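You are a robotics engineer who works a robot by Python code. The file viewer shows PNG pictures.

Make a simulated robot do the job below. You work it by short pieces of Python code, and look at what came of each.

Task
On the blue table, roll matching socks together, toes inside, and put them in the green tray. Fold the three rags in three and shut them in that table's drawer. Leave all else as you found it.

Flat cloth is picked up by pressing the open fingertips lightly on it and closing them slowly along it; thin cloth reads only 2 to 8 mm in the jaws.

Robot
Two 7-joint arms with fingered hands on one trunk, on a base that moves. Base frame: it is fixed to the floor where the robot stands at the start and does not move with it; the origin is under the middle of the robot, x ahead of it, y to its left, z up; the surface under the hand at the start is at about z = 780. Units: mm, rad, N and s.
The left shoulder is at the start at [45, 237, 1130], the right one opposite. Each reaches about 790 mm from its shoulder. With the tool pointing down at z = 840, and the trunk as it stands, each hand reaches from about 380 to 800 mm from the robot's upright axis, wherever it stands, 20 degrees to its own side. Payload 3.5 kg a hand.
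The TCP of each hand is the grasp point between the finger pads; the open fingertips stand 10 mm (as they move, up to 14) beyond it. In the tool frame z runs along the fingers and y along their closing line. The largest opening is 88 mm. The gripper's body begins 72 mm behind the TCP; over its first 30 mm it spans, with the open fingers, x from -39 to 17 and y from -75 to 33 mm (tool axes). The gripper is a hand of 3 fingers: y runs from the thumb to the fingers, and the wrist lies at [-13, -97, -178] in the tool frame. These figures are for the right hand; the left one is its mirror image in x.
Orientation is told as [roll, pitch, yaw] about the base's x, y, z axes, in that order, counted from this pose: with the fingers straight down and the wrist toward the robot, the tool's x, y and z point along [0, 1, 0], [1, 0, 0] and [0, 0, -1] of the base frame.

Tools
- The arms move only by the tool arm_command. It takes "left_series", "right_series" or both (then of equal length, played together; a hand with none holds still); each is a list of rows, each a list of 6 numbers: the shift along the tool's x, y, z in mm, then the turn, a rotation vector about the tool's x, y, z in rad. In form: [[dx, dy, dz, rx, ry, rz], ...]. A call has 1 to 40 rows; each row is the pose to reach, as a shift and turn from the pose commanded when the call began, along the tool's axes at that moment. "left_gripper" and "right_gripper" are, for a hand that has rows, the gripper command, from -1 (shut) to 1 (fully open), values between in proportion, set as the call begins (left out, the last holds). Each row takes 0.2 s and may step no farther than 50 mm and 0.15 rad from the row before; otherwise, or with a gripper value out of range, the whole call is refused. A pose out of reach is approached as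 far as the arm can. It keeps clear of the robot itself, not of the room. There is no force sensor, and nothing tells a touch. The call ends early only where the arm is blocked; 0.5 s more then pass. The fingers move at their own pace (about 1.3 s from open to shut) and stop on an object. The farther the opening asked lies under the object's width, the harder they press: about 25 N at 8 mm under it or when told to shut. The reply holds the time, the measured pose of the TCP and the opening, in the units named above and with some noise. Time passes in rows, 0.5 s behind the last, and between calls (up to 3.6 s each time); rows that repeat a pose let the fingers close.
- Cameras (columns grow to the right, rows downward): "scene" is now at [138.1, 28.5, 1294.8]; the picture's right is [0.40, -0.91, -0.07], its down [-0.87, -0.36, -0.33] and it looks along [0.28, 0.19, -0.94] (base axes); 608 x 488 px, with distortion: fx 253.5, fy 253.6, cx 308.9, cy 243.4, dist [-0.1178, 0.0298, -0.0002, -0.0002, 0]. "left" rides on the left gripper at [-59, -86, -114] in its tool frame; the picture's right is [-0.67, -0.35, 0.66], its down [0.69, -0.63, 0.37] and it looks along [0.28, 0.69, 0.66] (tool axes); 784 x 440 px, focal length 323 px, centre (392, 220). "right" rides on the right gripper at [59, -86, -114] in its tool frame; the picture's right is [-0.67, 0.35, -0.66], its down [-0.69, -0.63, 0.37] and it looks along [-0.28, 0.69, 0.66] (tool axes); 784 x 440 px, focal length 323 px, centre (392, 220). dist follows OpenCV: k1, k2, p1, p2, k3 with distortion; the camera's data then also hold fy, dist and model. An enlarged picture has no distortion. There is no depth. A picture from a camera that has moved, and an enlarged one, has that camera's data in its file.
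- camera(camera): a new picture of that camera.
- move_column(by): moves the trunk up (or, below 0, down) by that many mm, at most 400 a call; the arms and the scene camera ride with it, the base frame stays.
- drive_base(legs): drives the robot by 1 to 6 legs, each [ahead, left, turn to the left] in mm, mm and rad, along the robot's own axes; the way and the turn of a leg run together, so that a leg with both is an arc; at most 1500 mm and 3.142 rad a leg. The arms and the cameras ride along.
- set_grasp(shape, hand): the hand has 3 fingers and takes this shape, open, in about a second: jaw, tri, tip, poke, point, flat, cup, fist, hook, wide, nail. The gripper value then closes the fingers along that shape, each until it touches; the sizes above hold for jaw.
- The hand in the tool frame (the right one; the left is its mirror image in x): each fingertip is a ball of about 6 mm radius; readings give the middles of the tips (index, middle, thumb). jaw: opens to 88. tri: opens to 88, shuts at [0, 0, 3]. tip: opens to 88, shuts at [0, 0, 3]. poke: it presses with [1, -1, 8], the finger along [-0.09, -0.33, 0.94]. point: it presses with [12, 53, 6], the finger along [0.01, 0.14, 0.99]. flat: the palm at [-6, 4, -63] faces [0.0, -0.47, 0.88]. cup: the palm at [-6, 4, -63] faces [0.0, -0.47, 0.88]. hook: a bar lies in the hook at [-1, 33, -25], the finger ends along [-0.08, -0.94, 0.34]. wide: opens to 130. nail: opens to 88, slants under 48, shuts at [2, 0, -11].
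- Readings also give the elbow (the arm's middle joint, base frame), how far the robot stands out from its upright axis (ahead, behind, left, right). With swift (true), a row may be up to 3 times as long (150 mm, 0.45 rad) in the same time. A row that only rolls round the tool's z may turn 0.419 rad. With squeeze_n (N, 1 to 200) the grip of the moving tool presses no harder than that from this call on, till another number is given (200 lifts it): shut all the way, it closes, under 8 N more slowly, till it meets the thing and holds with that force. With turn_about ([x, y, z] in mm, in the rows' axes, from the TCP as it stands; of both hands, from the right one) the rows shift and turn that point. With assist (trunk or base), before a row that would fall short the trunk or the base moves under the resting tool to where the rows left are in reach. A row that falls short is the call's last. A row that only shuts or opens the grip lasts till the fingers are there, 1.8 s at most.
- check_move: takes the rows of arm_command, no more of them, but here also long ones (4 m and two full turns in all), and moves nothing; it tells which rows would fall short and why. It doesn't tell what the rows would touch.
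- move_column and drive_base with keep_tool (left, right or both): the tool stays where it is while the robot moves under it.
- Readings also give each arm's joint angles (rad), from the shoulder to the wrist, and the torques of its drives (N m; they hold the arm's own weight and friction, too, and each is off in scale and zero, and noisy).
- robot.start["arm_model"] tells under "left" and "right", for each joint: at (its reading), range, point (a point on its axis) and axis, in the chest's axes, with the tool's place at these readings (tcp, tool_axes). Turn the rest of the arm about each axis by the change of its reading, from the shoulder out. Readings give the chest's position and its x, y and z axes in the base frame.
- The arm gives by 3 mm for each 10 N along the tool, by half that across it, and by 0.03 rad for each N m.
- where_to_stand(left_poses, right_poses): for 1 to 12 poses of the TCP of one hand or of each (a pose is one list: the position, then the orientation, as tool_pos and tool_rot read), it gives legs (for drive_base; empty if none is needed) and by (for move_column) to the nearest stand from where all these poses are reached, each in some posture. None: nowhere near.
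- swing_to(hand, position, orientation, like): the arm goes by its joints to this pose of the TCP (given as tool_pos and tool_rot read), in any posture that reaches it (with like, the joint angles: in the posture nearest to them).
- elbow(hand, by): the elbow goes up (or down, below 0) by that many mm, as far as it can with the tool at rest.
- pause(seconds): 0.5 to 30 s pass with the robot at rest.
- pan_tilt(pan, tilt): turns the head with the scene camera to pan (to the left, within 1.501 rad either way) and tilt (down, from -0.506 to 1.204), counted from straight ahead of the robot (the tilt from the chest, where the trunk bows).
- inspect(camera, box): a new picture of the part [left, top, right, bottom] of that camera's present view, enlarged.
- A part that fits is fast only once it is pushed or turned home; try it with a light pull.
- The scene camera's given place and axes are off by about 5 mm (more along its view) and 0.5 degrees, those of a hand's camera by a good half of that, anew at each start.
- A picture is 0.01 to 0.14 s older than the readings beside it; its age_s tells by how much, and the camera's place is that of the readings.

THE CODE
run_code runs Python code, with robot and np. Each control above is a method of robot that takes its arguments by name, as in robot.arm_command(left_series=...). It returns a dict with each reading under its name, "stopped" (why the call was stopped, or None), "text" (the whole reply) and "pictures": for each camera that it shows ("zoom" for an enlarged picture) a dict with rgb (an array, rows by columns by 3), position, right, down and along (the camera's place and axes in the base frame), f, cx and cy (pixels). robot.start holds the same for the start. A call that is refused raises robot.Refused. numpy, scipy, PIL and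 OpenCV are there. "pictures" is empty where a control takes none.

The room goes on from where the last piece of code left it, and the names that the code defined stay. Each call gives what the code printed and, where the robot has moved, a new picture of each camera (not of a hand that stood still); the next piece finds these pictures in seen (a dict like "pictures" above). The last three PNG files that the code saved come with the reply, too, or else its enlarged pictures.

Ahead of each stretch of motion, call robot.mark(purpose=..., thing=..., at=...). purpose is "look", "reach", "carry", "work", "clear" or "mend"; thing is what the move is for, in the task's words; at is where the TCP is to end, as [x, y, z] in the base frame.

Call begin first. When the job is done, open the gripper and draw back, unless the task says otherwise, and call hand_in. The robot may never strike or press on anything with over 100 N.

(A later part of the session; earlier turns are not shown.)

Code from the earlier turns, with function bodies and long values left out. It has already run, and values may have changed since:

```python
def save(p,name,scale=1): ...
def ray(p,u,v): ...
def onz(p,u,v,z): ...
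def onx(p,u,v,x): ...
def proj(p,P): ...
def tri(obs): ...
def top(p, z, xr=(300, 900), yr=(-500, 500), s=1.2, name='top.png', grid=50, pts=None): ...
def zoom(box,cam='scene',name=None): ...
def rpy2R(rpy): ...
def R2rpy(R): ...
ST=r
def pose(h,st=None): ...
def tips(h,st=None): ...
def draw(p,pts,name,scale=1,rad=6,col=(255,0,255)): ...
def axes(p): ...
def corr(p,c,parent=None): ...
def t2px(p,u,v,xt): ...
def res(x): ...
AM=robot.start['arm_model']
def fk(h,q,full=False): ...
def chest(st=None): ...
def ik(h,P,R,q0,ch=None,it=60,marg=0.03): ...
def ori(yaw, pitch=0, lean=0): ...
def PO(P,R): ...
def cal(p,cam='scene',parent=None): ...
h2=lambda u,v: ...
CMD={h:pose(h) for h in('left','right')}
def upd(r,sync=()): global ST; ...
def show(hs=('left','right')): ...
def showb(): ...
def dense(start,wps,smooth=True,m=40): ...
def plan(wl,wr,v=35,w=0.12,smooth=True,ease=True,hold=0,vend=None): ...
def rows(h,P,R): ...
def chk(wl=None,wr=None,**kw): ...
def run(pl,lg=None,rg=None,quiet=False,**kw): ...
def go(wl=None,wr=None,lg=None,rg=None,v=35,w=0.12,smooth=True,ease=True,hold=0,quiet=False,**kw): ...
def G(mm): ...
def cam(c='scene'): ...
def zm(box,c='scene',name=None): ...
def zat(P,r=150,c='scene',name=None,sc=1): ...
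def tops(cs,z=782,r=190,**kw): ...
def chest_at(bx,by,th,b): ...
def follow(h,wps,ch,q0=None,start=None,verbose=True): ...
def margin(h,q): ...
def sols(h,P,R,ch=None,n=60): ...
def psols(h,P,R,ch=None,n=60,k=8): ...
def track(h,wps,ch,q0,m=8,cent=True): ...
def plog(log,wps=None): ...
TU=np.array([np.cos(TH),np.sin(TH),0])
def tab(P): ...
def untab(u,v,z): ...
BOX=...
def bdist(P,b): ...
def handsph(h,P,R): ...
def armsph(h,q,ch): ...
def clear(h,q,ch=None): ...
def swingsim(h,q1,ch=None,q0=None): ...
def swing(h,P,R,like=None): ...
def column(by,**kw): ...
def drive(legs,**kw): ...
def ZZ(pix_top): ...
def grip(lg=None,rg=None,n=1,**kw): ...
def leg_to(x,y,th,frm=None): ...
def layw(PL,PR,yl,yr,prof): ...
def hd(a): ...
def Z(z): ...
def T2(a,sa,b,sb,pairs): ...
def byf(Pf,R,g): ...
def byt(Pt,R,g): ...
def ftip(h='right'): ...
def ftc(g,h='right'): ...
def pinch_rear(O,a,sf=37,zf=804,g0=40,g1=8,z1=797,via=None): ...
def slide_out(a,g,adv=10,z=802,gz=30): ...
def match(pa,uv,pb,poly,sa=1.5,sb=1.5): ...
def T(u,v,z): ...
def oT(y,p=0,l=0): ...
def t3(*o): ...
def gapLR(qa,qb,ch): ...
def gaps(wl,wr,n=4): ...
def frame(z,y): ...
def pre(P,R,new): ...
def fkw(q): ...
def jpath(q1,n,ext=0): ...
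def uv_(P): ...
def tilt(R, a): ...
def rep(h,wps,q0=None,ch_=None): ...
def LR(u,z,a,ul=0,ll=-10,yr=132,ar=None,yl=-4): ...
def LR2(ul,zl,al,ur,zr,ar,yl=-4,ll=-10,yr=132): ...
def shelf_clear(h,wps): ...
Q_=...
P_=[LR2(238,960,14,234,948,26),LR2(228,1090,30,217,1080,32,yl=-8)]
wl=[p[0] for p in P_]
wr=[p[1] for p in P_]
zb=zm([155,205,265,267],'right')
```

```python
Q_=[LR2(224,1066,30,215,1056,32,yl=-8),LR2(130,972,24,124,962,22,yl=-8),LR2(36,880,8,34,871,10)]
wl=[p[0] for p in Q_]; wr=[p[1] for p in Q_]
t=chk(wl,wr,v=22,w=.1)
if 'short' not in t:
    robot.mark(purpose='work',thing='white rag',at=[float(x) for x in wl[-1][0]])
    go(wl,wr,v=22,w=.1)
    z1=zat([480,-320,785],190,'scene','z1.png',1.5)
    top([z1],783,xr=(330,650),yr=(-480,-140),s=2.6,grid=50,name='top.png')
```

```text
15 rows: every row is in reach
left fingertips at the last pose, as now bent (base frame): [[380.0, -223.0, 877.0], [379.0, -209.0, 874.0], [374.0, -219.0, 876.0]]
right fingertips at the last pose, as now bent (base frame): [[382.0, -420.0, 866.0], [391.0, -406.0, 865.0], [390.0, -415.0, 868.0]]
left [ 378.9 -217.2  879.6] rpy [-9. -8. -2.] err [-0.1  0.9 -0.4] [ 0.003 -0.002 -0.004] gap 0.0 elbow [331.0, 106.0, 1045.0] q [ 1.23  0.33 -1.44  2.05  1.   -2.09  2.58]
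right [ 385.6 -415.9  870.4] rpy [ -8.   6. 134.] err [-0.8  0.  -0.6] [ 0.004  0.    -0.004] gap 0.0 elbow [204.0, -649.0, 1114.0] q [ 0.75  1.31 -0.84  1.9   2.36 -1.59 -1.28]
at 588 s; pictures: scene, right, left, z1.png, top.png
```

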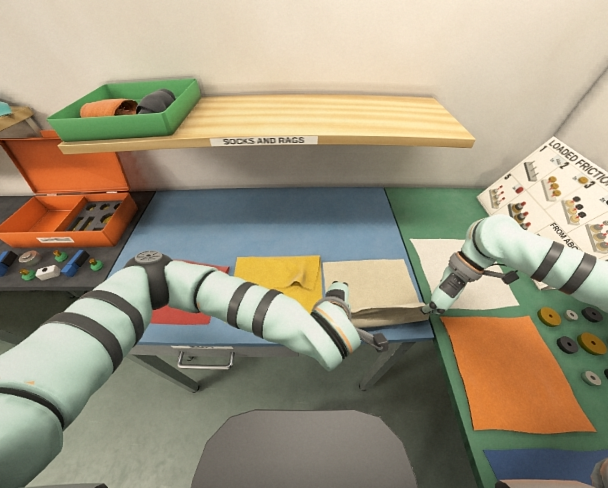

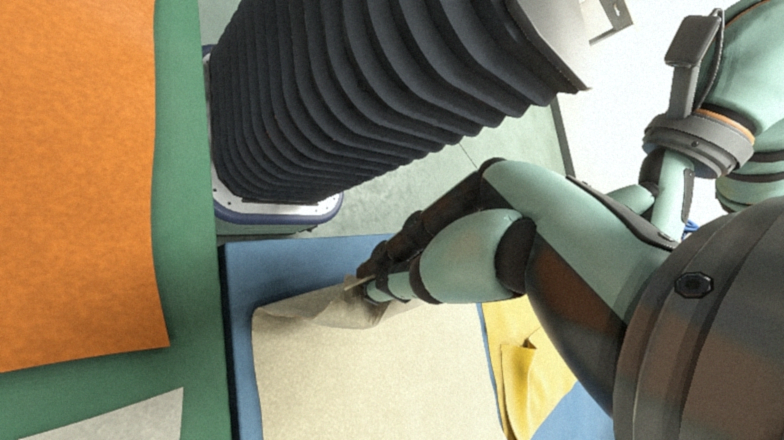

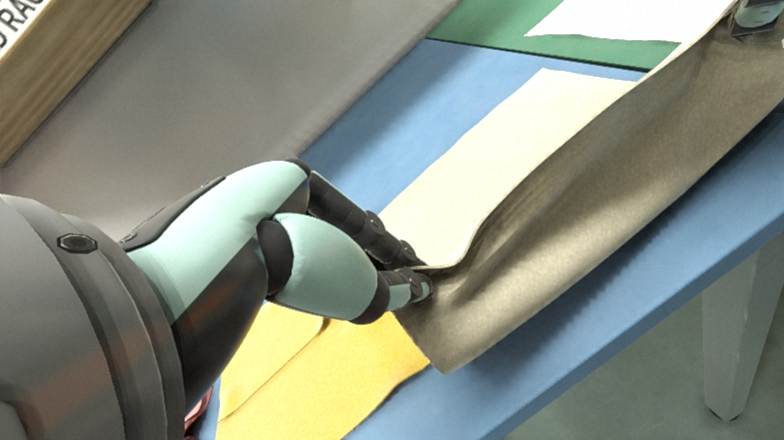

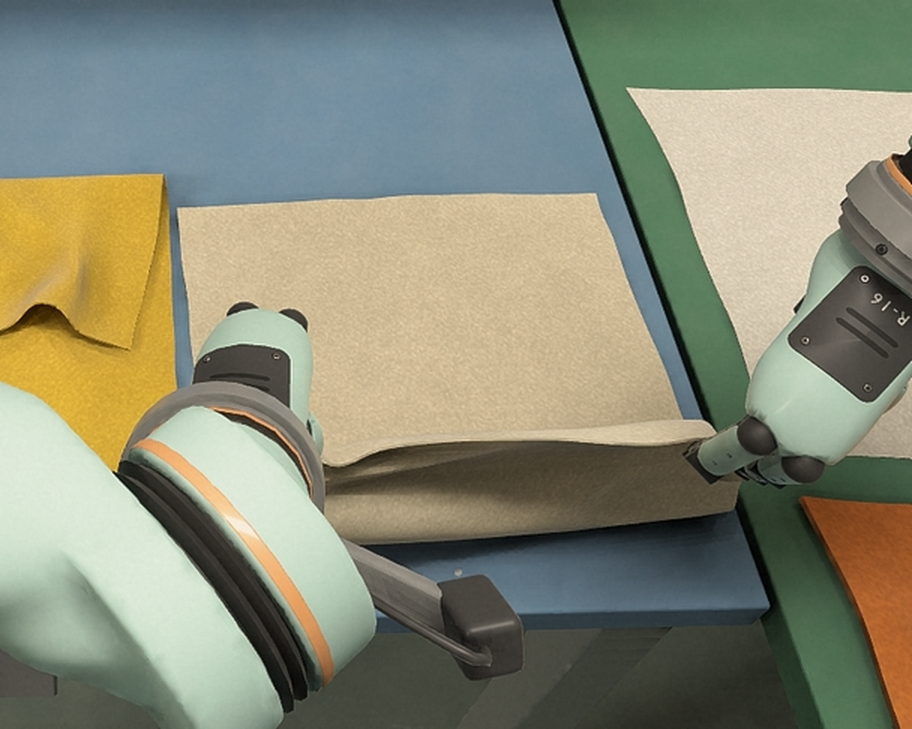

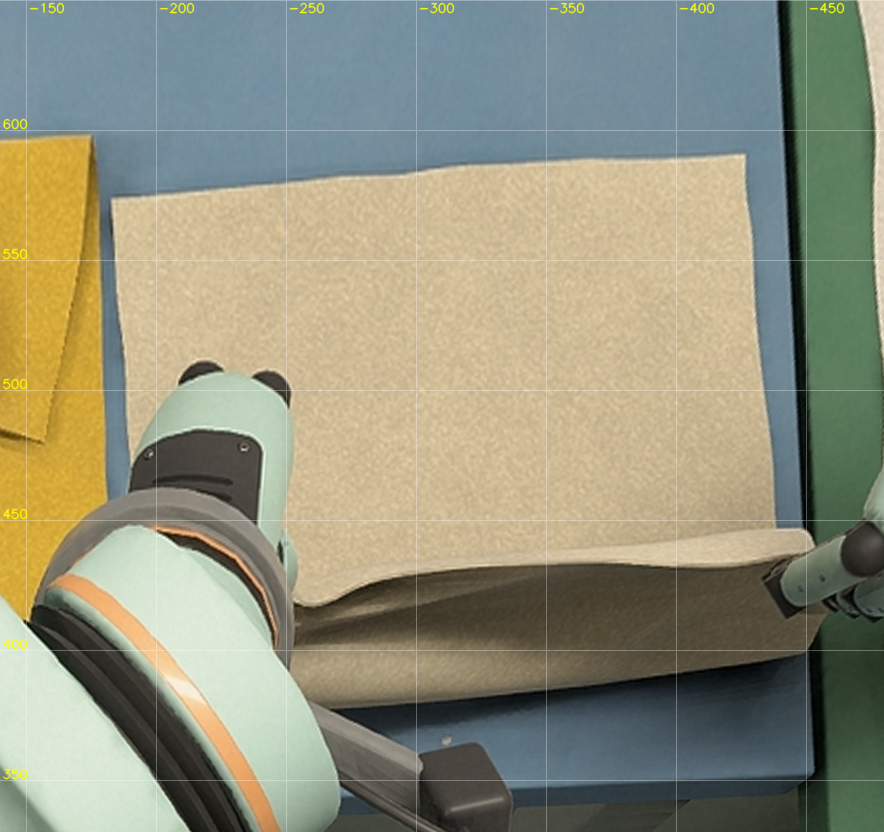

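```python
vl,vr=-211,-412
Q_=[LR2(68,862,-5,68,856,5,yr=136),LR2(95,836,-17,96,832,-2,yr=141),LR2(108,812,-28,110,811,-7,yr=145)]
wl=[p[0] for p in Q_]; wr=[p[1] for p in Q_]
rep('left',wl); rep('right',wr)
t=chk(wl,wr,v=14,w=.09); print(gaps(wl,wr))
if 'short' not in t:
    robot.mark(purpose='work',thing='white rag',at=[float(x) for x in wl[-1][0]])
    go(wl,wr,v=14,w=.09)
    z1=zat([480,-320,785],170,'scene','z1.png',1.5)
    top([z1],785,xr=(330,650),yr=(-480,-140),s=2.6,grid=50,name='top.png')
```

```text
left [  68. -211.  862.] e 0.0 0.0 margin 0.65 q [ 1.18  0.37 -1.28  1.86  1.1  -1.82  2.26] wrist [ 330. -167. 1042.] elbow [ 325.  120. 1038.]
left [  95. -211.  836.] e 0.0 0.0 margin 0.74 q [ 1.17  0.34 -1.2   1.62  1.26 -1.64  1.99] wrist [ 396. -164. 1029.] elbow [ 324.  114. 1035.]
left [ 108. -211.  812.] e 0.1 0.001 margin 0.68 q [ 1.17  0.28 -1.16  1.37  1.43 -1.57  1.77] wrist [ 447. -162. 1009.] elbow [ 323.   97. 1031.]
right [  68. -412.  856.] e 0.1 0.0 margin 0.4 q [ 0.89  1.14 -0.93  1.62  2.46 -1.81 -1.29] wrist [ 486. -469. 1040.] elbow [ 246. -619. 1092.]
right [  96. -412.  832.] e 0.2 0.001 margin 0.27 q [ 0.99  0.95 -1.02  1.29  2.59 -2.05 -1.33] wrist [ 540. -460. 1007.] elbow [ 285. -574. 1075.]
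right [ 110. -412.  811.] e 0.2 0.0 margin 0.19 q [ 1.05  0.8  -1.06  1.    2.68 -2.25 -1.36] wrist [ 572. -452.  977.] elbow [ 309. -533. 1061.]
9 rows: every row is in reach
left fingertips at the last pose, as now bent (base frame): [[452.0, -217.0, 809.0], [448.0, -203.0, 806.0], [446.0, -213.0, 812.0]]
right fingertips at the last pose, as now bent (base frame): [[459.0, -417.0, 807.0], [463.0, -402.0, 804.0], [465.0, -411.0, 806.0]]
([130, 132, 132, 132, 132, 131], [200, 201, 201, 201, 201, 201])
left [ 450.7 -210.7  811.6] rpy [-12.  28.  -2.] err [-0.1  1.  -0.4] [-0.001  0.002 -0.004] gap 0.0 elbow [331.0, 102.0, 1046.0] q [ 1.22  0.31 -1.23  1.39  1.47 -1.51  1.8 ]
right [ 461.6 -412.1  810.2] rpy [  4.  -6. 147.] err [-0.7  0.3 -0.8] [-0.002  0.001 -0.001] gap 0.0 elbow [309.0, -537.0, 1069.0] q [ 1.07  0.83 -1.12  1.04  2.69 -2.19 -1.39]
at 591 s; pictures: scene, right, left, z1.png, top.png
```

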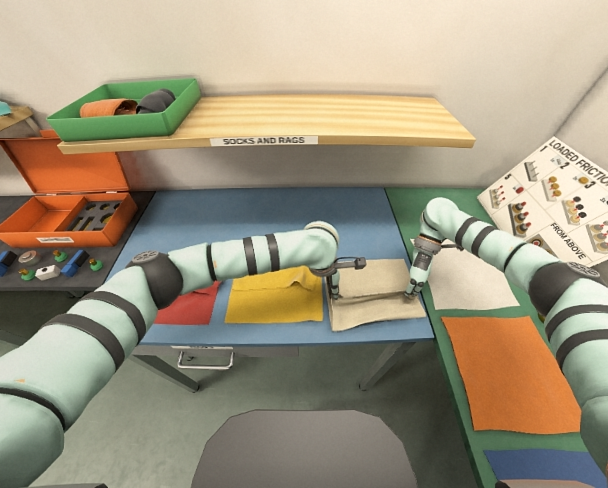

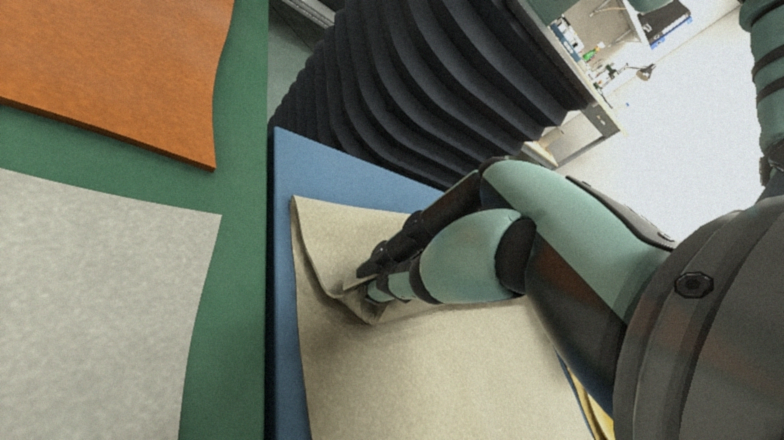

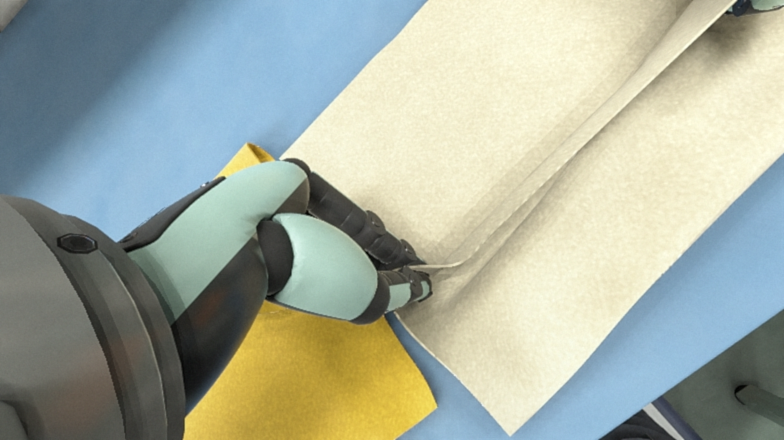

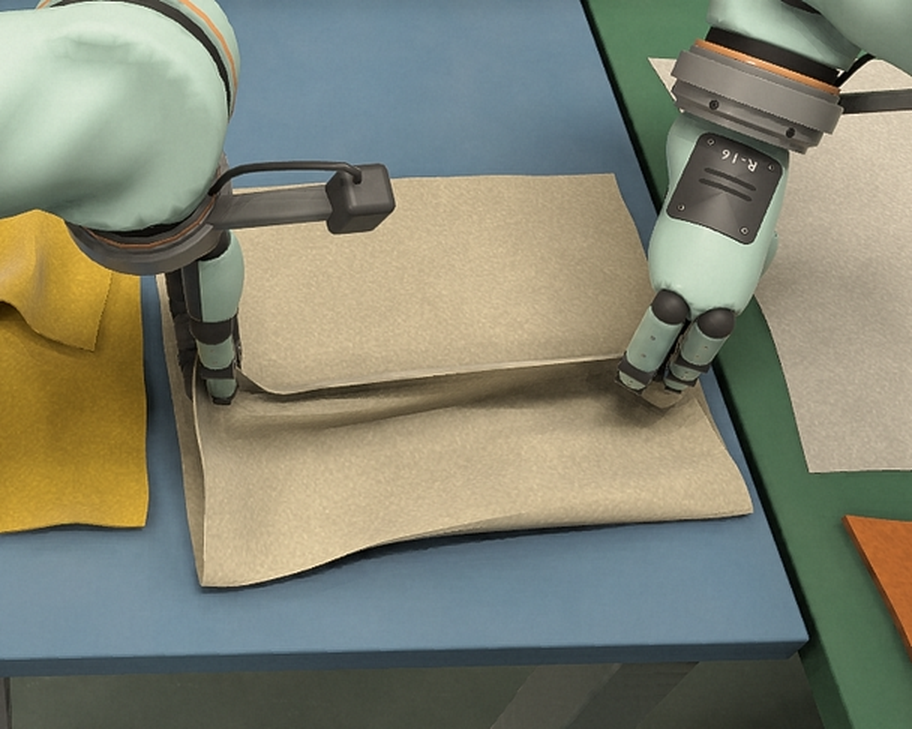

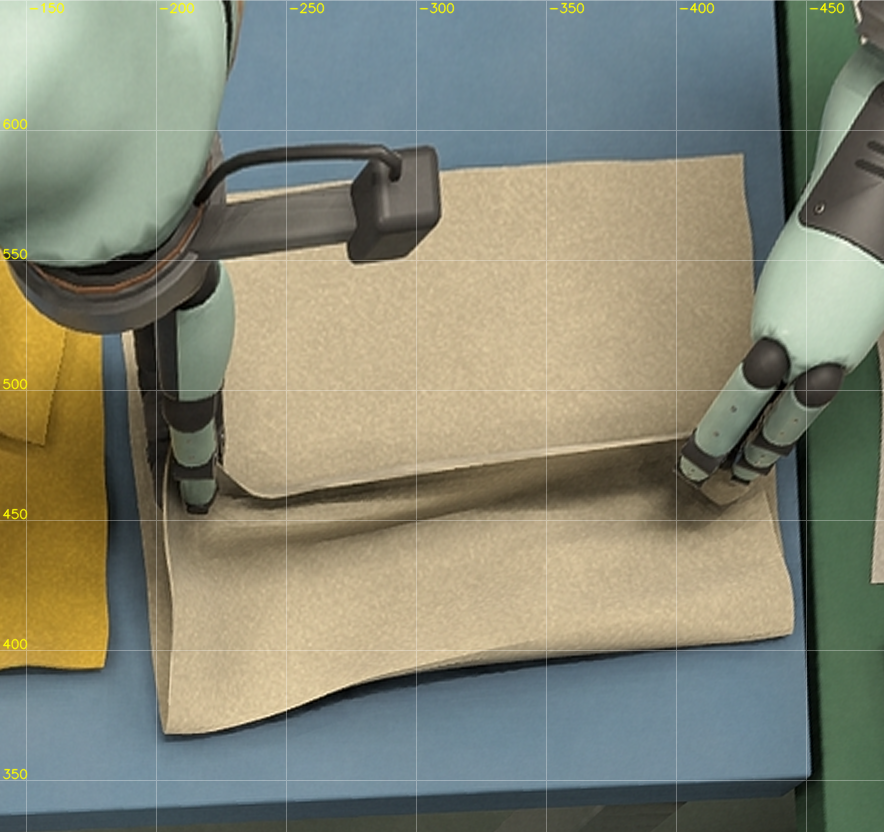

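```python
Q1_=[LR2(116,811,-26,118,810,-4,yr=145)]
Q2_=[LR2(140,808,-16,146,807,6,yr=143),LR2(158,812,-8,166,811,13,yr=141),LR2(165,860,0,170,860,18,yr=138)]
wl=[p[0] for p in Q1_+Q2_]; wr=[p[1] for p in Q1_+Q2_]
rep('left',wl); rep('right',wr)
t=chk(wl,wr,v=14,w=.09); print(gaps(wl,wr))
if 'short' not in t:
    robot.mark(purpose='clear',thing='white rag',at=[float(x) for x in wl[-1][0]])
    go(wl[:1],wr[:1],lg=G(30),rg=G(30),v=3,w=.03,ease=False)
    go(wl[1:],wr[1:],v=16,w=.09)
    z1=zat([480,-320,785],170,'scene','z1.png',1.5)
    top([z1],785,xr=(330,650),yr=(-480,-140),s=2.6,grid=50,name='top.png')
```

```text
left [ 116. -211.  811.] e 0.0 0.0 margin 0.7 q [ 1.22  0.3  -1.24  1.36  1.43 -1.49  1.78] wrist [ 448. -162. 1007.] elbow [ 331.   98. 1045.]
left [ 140. -211.  808.] e 0.1 0.0 margin 0.71 q [ 1.21  0.31 -1.27  1.39  1.21 -1.42  1.82] wrist [ 438. -162. 1000.] elbow [ 330.  101. 1043.]
left [ 158. -211.  812.] e 0.0 0.0 margin 0.71 q [ 1.2   0.31 -1.28  1.42  1.04 -1.4   1.87] wrist [ 430. -163.  996.] elbow [ 329.  103. 1041.]
left [ 165. -211.  860.] e 0.0 0.0 margin 0.76 q [ 1.24  0.36 -1.25  1.57  0.98 -1.53  1.98] wrist [ 412. -163. 1033.] elbow [ 334.  112. 1054.]
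right [ 118. -412.  810.] e 0.0 0.0 margin 0.25 q [ 1.04  0.81 -1.03  1.02  2.61 -2.19 -1.4 ] wrist [ 571. -452.  981.] elbow [ 308. -536. 1061.]
right [ 146. -412.  807.] e 0.1 0.0 margin 0.48 q [ 0.98  0.81 -0.9   1.08  2.38 -2.04 -1.49] wrist [ 566. -456.  993.] elbow [ 299. -543. 1052.]
right [ 166. -412.  811.] e 0.1 0.0 margin 0.61 q [ 0.95  0.82 -0.81  1.14  2.25 -1.94 -1.53] wrist [ 562. -459. 1003.] elbow [ 292. -548. 1047.]
right [ 170. -412.  860.] e 0.0 0.0 margin 0.61 q [ 0.93  0.93 -0.74  1.33  2.25 -1.9  -1.43] wrist [ 546. -464. 1054.] elbow [ 281. -574. 1065.]
9 rows: every row is in reach
left fingertips at the last pose, as now bent (base frame): [[510.0, -215.0, 857.0], [507.0, -200.0, 854.0], [504.0, -210.0, 858.0]]
right fingertips at the last pose, as now bent (base frame): [[520.0, -413.0, 855.0], [527.0, -399.0, 854.0], [526.0, -409.0, 857.0]]
([130, 132, 133, 132, 131, 131], [201, 201, 201, 201, 201, 201])
left [ 459.1 -210.7  810. ] rpy [-12.  26.  -2.] err [ 0.3  0.6 -1. ] [ 0.    -0.003 -0.005] gap 30.4 elbow [331.0, 101.0, 1046.0] q [ 1.22  0.3  -1.24  1.38  1.42 -1.5   1.79]
right [ 470.2 -412.1  809.1] rpy [  2.  -3. 148.] err [-0.1 -0.1 -0.9] [-0.001 -0.001 -0.001] gap 29.7 elbow [307.0, -539.0, 1068.0] q [ 1.06  0.84 -1.08  1.05  2.62 -2.14 -1.43]
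left [ 507.9 -208.4  859.1] rpy [-10.   0.  -1.] err [ 0.1  0.6 -0.9] [ 0.001 -0.    -0.001] gap 31.4 elbow [338.0, 116.0, 1061.0] q [ 1.26  0.37 -1.28  1.59  0.99 -1.52  2.  ]
right [ 522.2 -409.7  859.4] rpy [-12.  13. 139.] err [-0.  -0.2 -0.6] [-0.001  0.    -0.005] gap 30.7 elbow [283.0, -582.0, 1090.0] q [ 1.01  1.   -0.92  1.36  2.31 -1.75 -1.5 ]
at 594 s; pictures: scene, right, left, z1.png, top.png
```

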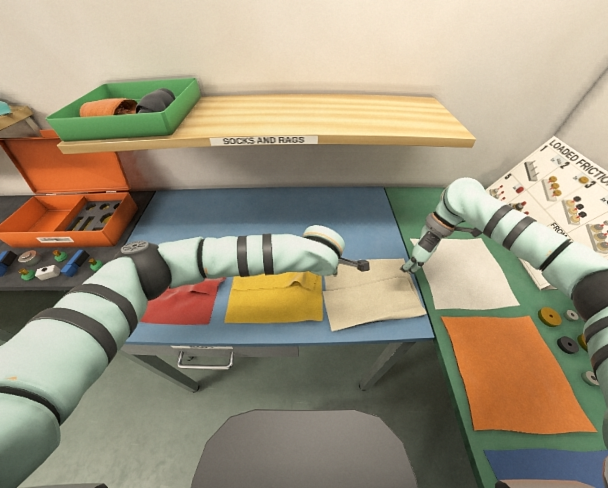

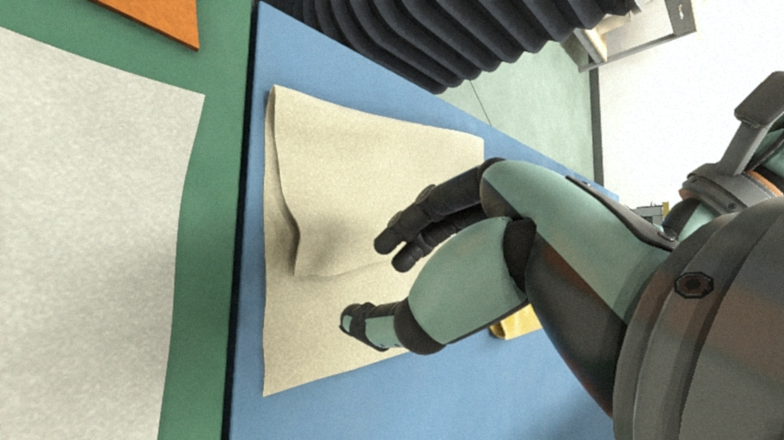

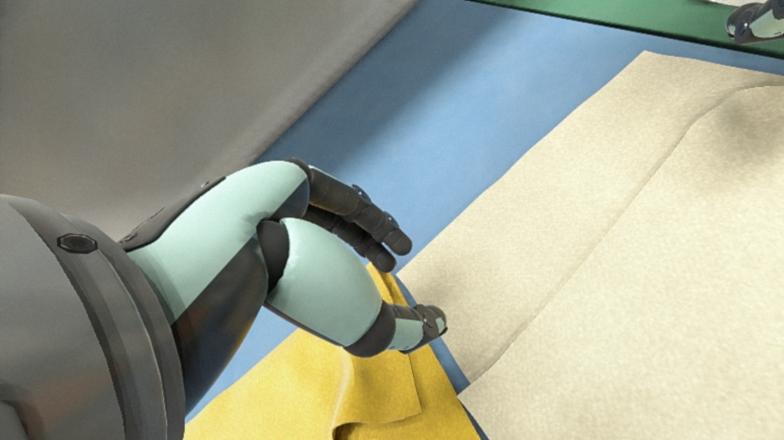

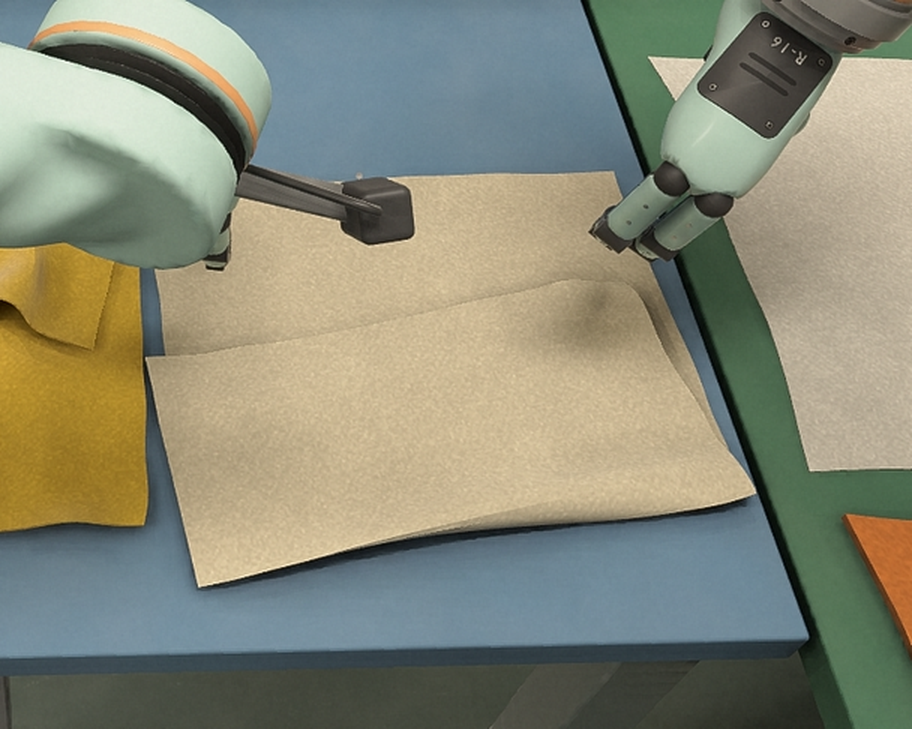

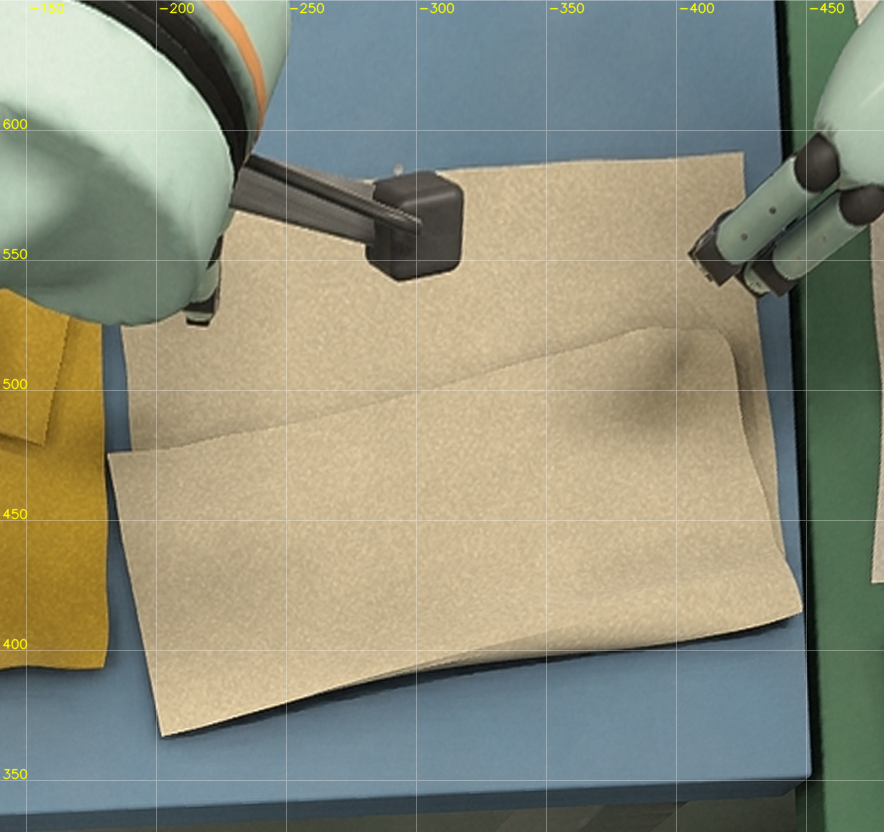

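```python
za=zat([310,110,730],230,'scene','za.png',1.5)
zb=zat([300,115,730],90,'scene','zb.png',1.5)
print(np.round(AM['left']['range'],2).tolist(), np.round(AM['right']['range'],2).tolist())
```

```text
[[-1.15, 2.97], [-0.4, 2.57], [-2.57, 2.57], [0.03, 2.51], [-2.86, 2.86], [-2.86, 2.86], [-3.0, 3.0]] [[-1.15, 2.97], [-0.4, 2.57], [-2.57, 2.57], [0.03, 2.51], [-2.86, 2.86], [-2.86, 2.86], [-3.0, 3.0]]
at 594 s; pictures: za.png, zb.png
```

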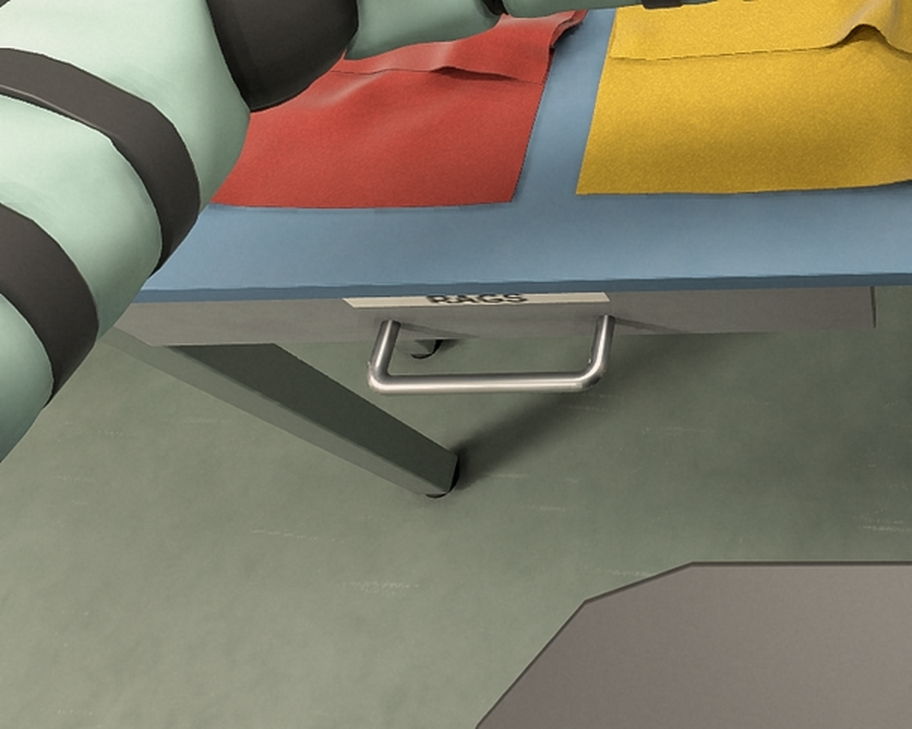

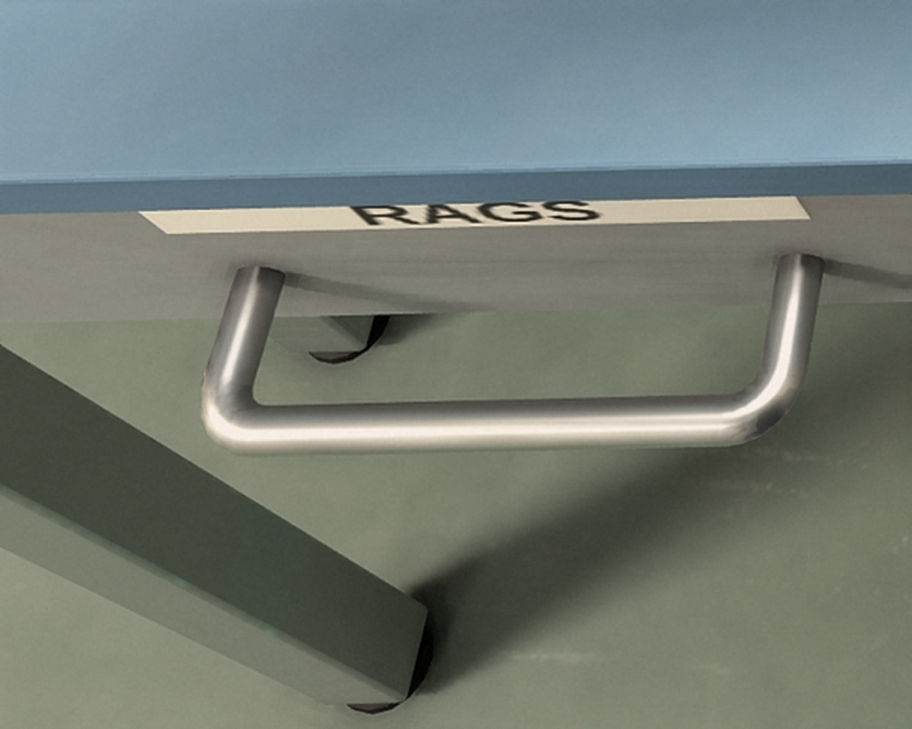

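```python
hA=zb; dA=za
print(BOX.keys())
qL0=np.array([0.9,0.3,-0.8,1.3,0.6,-1.2,1.2]); 
def best(h,P,R,ch,seeds=None):
    rng=np.random.default_rng(0); res=[]
    q0=np.array(ST[h+'_joint angles'])
    for k in range(14):
        s=q0 if k==0 else np.array([rng.uniform(0,1.5),rng.uniform(0,1.2),rng.uniform(-1.5,.3),rng.uniform(.5,2),rng.uniform(-2.5,2.5),rng.uniform(-2.5,2.5),rng.uniform(-2.5,2.5)])
        q,e,er,pts=ik(h,P,R,s,ch)
        if e<2 and er<.01: res.append((margin(h,q),q,pts))
    if not res: return None
    m,q,pts=max(res,key=lambda x:x[0]); return round(m,2),q.round(2),round(np.linalg.norm(pts[5]-pts[1]))
def sw(h,P,R,ch):
    c,A=ch; S=A@np.array(AM[h]['point'][1])+c; W=np.array(P)+R@np.array([-13 if h=='right' else 13,-97,-178]); return round(np.linalg.norm(W-S))
print(AM['left']['point'])
for bx,by,th,b in [(-170,-145,0.047,44),(-170,-145,0.047,-70),(-170,-145,-.15,-70),(-170,-145,-.15,0),(-140,-145,-.15,-70),(-170,-145,-.25,-70),(-170,-145,-.15,-120)]:
    ch=chest_at(bx,by,th,b)
    print((bx,by,th,b),'white',sw('left',[475,-212,790],ori(3,2),ch),sw('left',[475,-212,790],ori(-12,2),ch),sw('right',[500,-410,790],ori(8,2),ch),
      'handle',sw('left',[287,115,725],oT(0,25),ch),sw('left',[30,103,725],oT(0,25),ch),
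      'yellow',sw('left',[480,37,790],ori(3,2),ch),sw('right',[493,-150,790],ori(3,2),ch))
```

```text
dict_keys(['table', 'shelf', 'tray', 'wall', 'obox'])
[[36.1, 171.9, 0.9], [18.2, 236.0, 11.6], [57.2, 305.8, 53.5], [171.6, 465.8, 134.6], [239.7, 441.6, 71.6], [337.3, 351.7, -70.5], [377.6, 351.7, -107.9]]
(-170, -145, 0.047, 44) white 641 634 544 handle 435 335 yellow 574 571
(-170, -145, 0.047, -70) white 568 559 454 handle 307 208 yellow 490 486
(-170, -145, -0.15, -70) white 520 511 498 handle 277 221 yellow 443 537
(-170, -145, -0.15, 0) white 566 558 549 handle 357 289 yellow 495 582
(-140, -145, -0.15, -70) white 496 486 469 handle 258 233 yellow 414 510
(-170, -145, -0.25, -70) white 496 486 522 handle 266 232 yellow 421 562
(-170, -145, -0.15, -120) white 494 484 469 handle 222 182 yellow 414 512
at 594 s; pictures: none, as the robot has not moved
```

```python
robot.mark(purpose='reach',thing='drawer',at=[287.,115.,725.])
drive([leg_to(-175,-135,-0.06)])
hB=zat([300,115,730],90,'scene','zb.png',1.5)
dB=zat([310,110,730],260,'scene','za.png',1.5)
```

```text
base [-171.2, -140.2, -0.071] chest [-166.5, -139.3, 1168.8] 6.8 travel [-245.0, 209.0] out [600.0, 240.0, 320.0, 510.0] head [0.0, 0.749] t 595.7
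left [ 324.1 -246.4  860.5] rpy [-10.  -0.  -7.] err [0. 0. 0.] [0. 0. 0.] gap 31.4 elbow [188.0, 92.0, 1061.0] q [ 1.26  0.37 -1.28  1.59  0.99 -1.52  2.01]
right [ 318.8 -448.3  860.3] rpy [-12.  13. 133.] err [0. 0. 0.] [0. 0. 0.] gap 30.7 elbow [66.0, -597.0, 1090.0] q [ 1.01  1.   -0.92  1.36  2.31 -1.75 -1.5 ]
at 596 s; pictures: scene, right, left, zb.png, za.png
```

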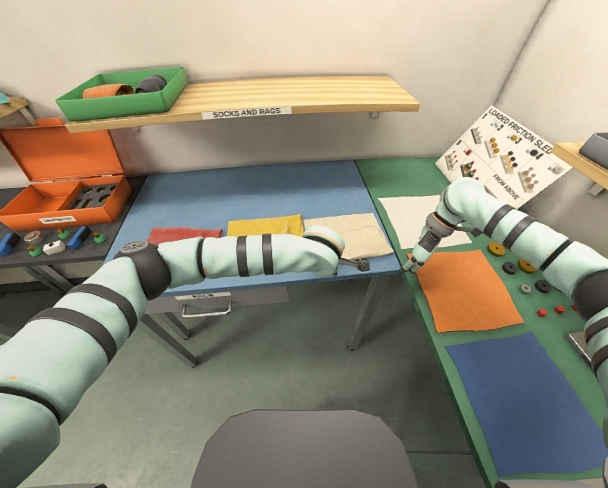

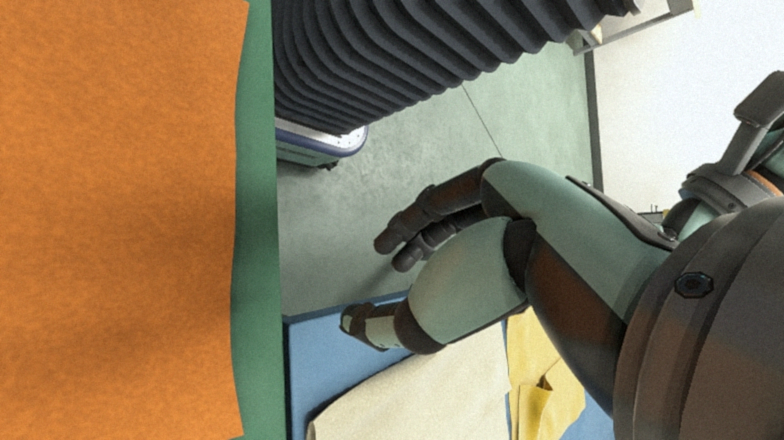

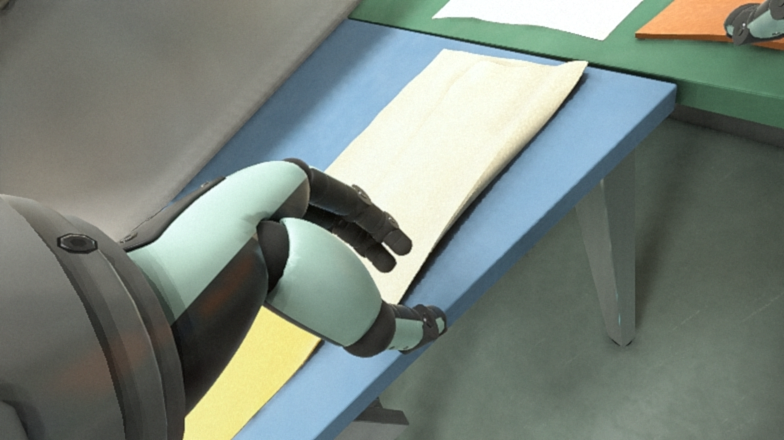

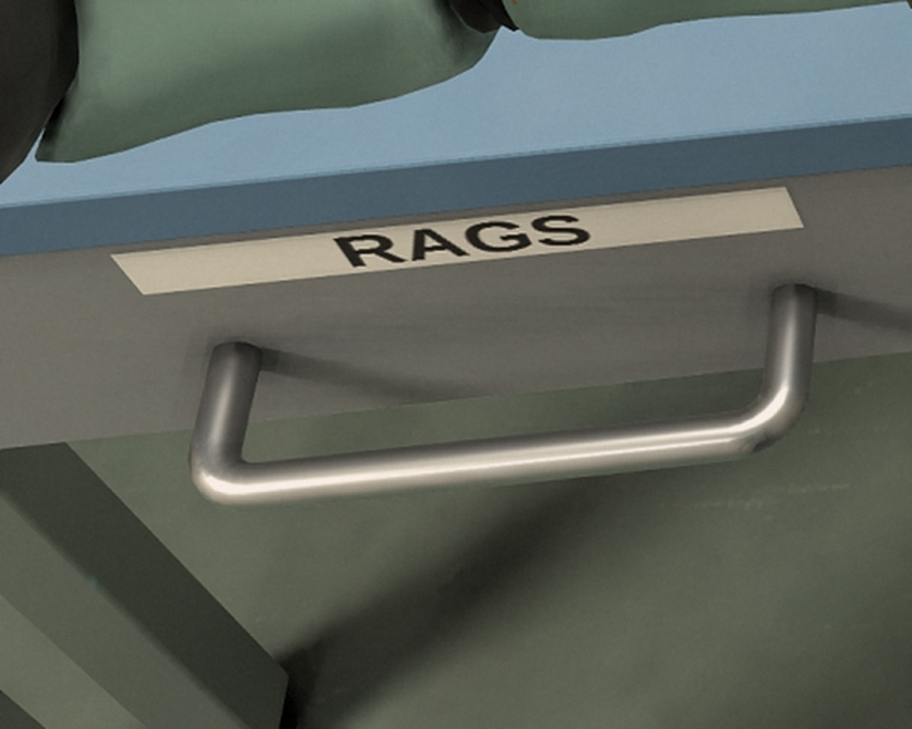

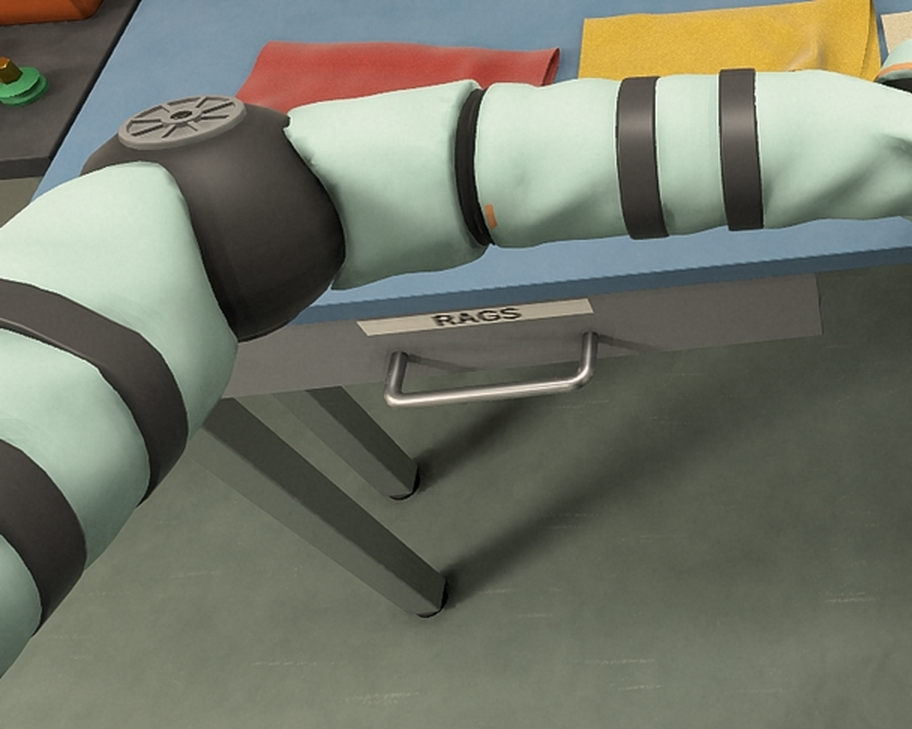

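```python
for n,a,b in [('label BL',(166,233),(145,294)),('label BR',(810,218),(804,227)),('post L',(260,275),(237,355)),('post R',(801,264),(795,297)),('corner L',(228,424),(217,481)),('corner R',(770,416),(772,424))]:
    P,e=t3((hA,*a),(hB,*b)); print(n,P.round(0),uv_(P),np.round(e,1))
P,e=t3((dA,875,327),(dB,822,334)); print('front BR',P.round(0),uv_(P),np.round(e,1))
print('table edge',uv_(onz(hB,450/1.5,163/1.5,780)),uv_(onz(hA,450/1.5,172/1.5,780)))
for z in (760,755,750): print(z,uv_(onz(hB,450/1.5,212/1.5,z)),uv_(onz(hA,450/1.5,204/1.5,z)))
```

```text
label BL [328. 205. 722.] [  5. 211. 722.] [0.1 0.1]
label BR [336.  45. 721.] [  6.  50. 721.] [0.1 0.1]
post L [329. 195. 686.] [  5. 201. 686.] [0.1 0.1]
post R [335.  54. 688.] [  5.  60. 688.] [0.1 0.1]
corner L [293. 189. 690.] [-31. 197. 690.] [0.7 0.7]
corner R [297.  53. 692.] [-33.  61. 692.] [0.8 0.8]
front BR [ 347. -121.  646.] [   8. -115.  646.] [0.6 0.6]
table edge [ -3. 118. 780.] [ -1. 119. 780.]
760 [ -4. 124. 760.] [ -2. 125. 760.]
755 [ -1. 126. 755.] [ -0. 127. 755.]
750 [  2. 128. 750.] [  1. 130. 750.]
at 596 s; pictures: none, as the robot has not moved
```

```python
HB=T(-34,142,689); RH=oT(0,42,0)
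wl=[(T(-55,-80,865),oT(0,15,0)),(T(-95,95,810),oT(0,34,0)),(HB-55*RH[:,2],RH)]
wr=[(T(10,-425,900),oT(92,3,0)),(T(55,-412,925),oT(48,2,0)),(T(105,-408,935),oT(6,2,0))]
pull=[(HB,RH),(HB-130*np.array([*TU[:2],0]),RH),(HB-270*np.array([*TU[:2],0]),RH)]
rep('left',wl+pull); rep('right',wr)
t=chk(wl,wr,v=35,w=.14); print(gaps(wl,wr)); t2=chk(wl+pull,None,v=45,w=.15)
if 'short' not in t:
    robot.mark(purpose='reach',thing='drawer',at=[float(x) for x in HB])
    go(wl,wr,lg=G(36),rg=G(64),v=35,w=.14)
    hC=zat([300,135,700],90,'scene','zb.png',1.5)
    hD=cam('left'); save(hD,'l.png',1.5)
```

```text
left [-55. -80. 865.] e 0.0 0.0 margin 0.39 q [ 1.03  0.69 -1.32  2.12  0.82 -2.07  2.39] wrist [ 142.  -82. 1012.] elbow [ 148.  204. 1034.]
left [-95.  95. 810.] e 0.0 0.0 margin 0.27 q [ 0.65  1.15 -1.56  2.24 -0.13 -1.76  2.55] wrist [ 53.  89. 903.] elbow [  36.  336. 1048.]
left [-71. 142. 730.] e 0.0 0.0 margin 0.29 q [ 0.45  1.04 -1.45  1.81 -0.54 -1.54  2.71] wrist [ 64. 136. 797.] elbow [   0.  327. 1003.]
left [-34. 142. 689.] e 0.1 0.0 margin 0.32 q [ 0.4   0.9  -1.3   1.54 -0.7  -1.32  2.69] wrist [101. 138. 756.] elbow [ -5. 301. 968.]
left [-164.  142.  689.] e 0.0 0.0 margin 0.31 q [ 0.06  0.93 -1.24  1.76 -0.87 -1.49  2.69] wrist [-29. 132. 756.] elbow [-95. 320. 963.]
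left [-304.  142.  689.] e 0.0 0.0 margin 0.22 q [-0.28  0.88 -1.22  1.78 -1.14 -1.64  2.79] wrist [-169.  125.  756.] elbow [-193.  315.  971.]
right [  10. -425.  900.] e 0.1 0.001 margin 0.35 q [ 1.13  0.87 -0.87  0.99  2.51 -1.76 -0.97] wrist [ 384. -535. 1073.] elbow [ 100. -564. 1095.]
right [  55. -412.  925.] e 0.0 0.0 margin 0.89 q [ 1.07  0.98 -0.84  1.31  1.98 -1.17 -0.26] wrist [ 352. -503. 1099.] elbow [  78. -590. 1100.]
right [ 105. -408.  935.] e 0.0 0.0 margin 1.15 q [ 1.21  0.93 -1.02  1.37  1.36 -1.11  0.84] wrist [ 357. -437. 1109.] elbow [ 102. -569. 1119.]
18 rows: every row is in reach
left fingertips at the last pose, as now bent (base frame): [[276.0, 128.0, 740.0], [275.0, 142.0, 740.0], [243.0, 132.0, 712.0]]
right fingertips at the last pose, as now bent (base frame): [[479.0, -400.0, 931.0], [482.0, -414.0, 931.0], [438.0, -412.0, 930.0]]
([142, 160, 183, 209, 237, 268, 302, 335, 370, 404, 436, 469, 489, 493, 499, 506, 515, 520], [218, 244, 271, 298, 326, 355, 384, 413, 442, 471, 500, 529, 549, 564, 579, 593, 606, 613])
19 rows: every row is in reach
left fingertips at the last pose, as now bent (base frame): [[42.0, 118.0, 700.0], [42.0, 132.0, 700.0], [10.0, 121.0, 672.0]]
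left [257.7 132.5 728.3] rpy [  0. -42.   3.] err [ 2.1 -0.  -1.6] [ 0.002  0.003 -0.001] gap 36.0 elbow [13.0, 327.0, 1006.9] q [ 0.51  1.04 -1.53  1.82 -0.49 -1.6   2.75]
right [ 458.6 -408.4  933.4] rpy [ 0. -2.  9.] err [ 1.5  0.2 -1.6] [ 0. -0.  0.] gap 64.4 elbow [108.0, -572.0, 1163.0] q [ 1.38  1.01 -1.33  1.39  1.42 -0.92  0.89]
at 600 s; pictures: scene, right, left, zb.png, l.png
```

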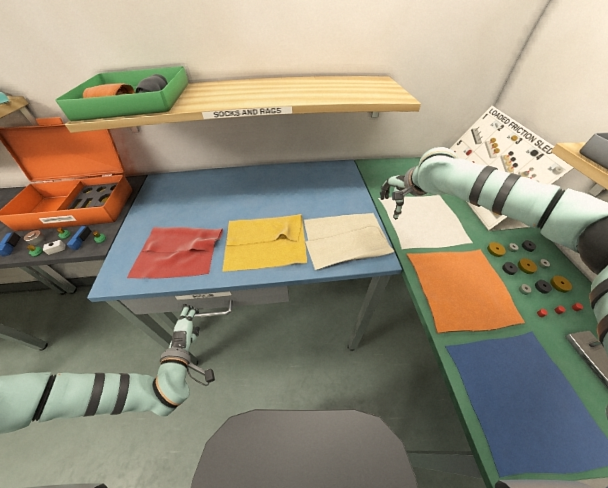

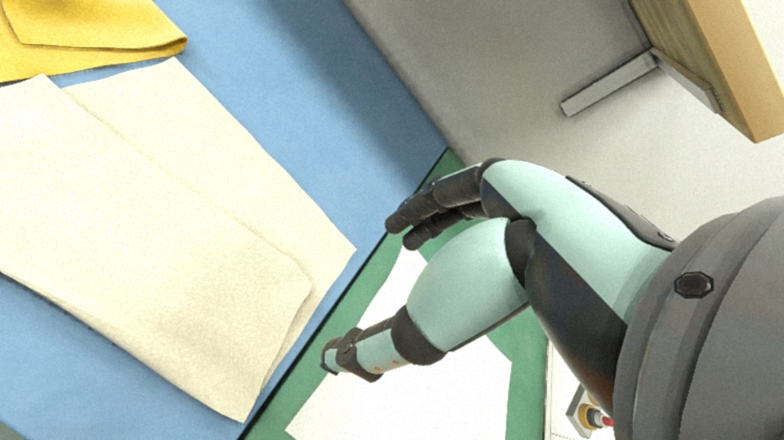

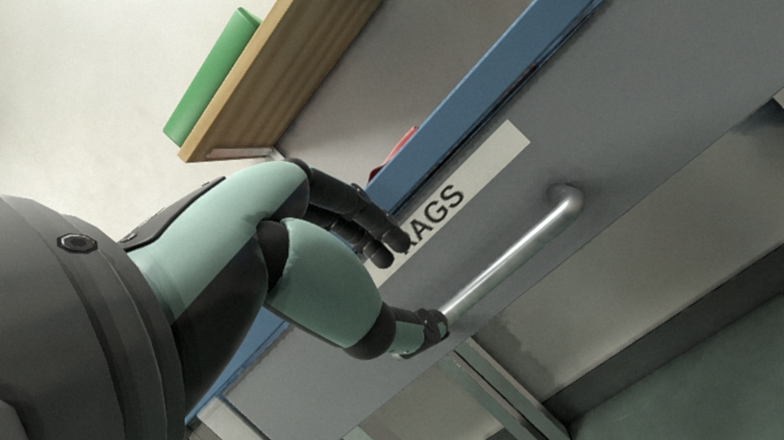

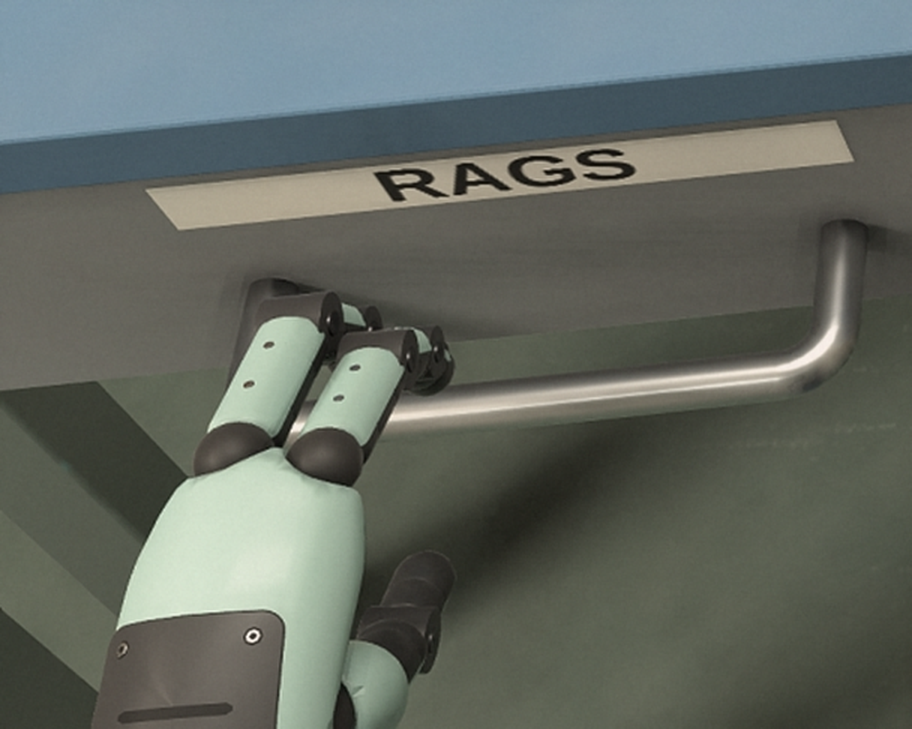

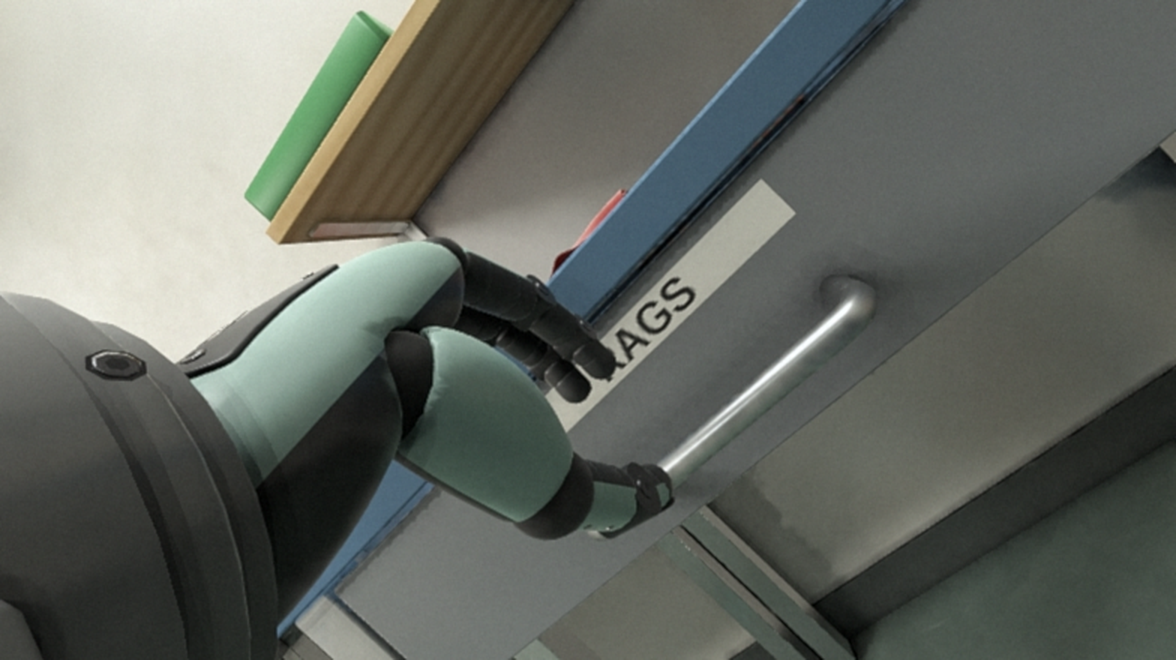

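```python
for n,a,b in [('label BR',(853,160),(795,212)),('label TR',(836,121),(762,180)),('post R',(845,232),(839,295)),('corner R',(822,363),(857,300))]:
    P,e=t3((hC,*a),(hD,*b)); print(n,P.round(1),uv_(P),np.round(e,1))
for uv in [(820,345),(760,396),(690,457)]:
    P,e,q=match(hD,uv,hC,[(400,416),(600,392),(790,369)]); print(P.round(1),uv_(P),round(float(e),1),q)
```

```text
label BR [335.2  44.9 724.4] [  5.  51. 724.] [1.2 1.2]
label TR [335.5  44.9 743. ] [  5.  51. 743.] [1.3 1.3]
post R [336.5  55.5 686.5] [  6.  61. 686.] [1.1 1.1]
corner R [297.2  54.6 694. ] [-33.  62. 694.] [1.5 1.5]
[296.4  74.5 690.9] [-33.  82. 691.] 0.2 [738. 375.]
[294.4 102.  691.2] [-33. 110. 691.] 0.2 [620. 390.]
[292.6 137.6 690.7] [-34. 145. 691.] 0.3 [469. 408.]
at 600 s; pictures: none, as the robot has not moved
```

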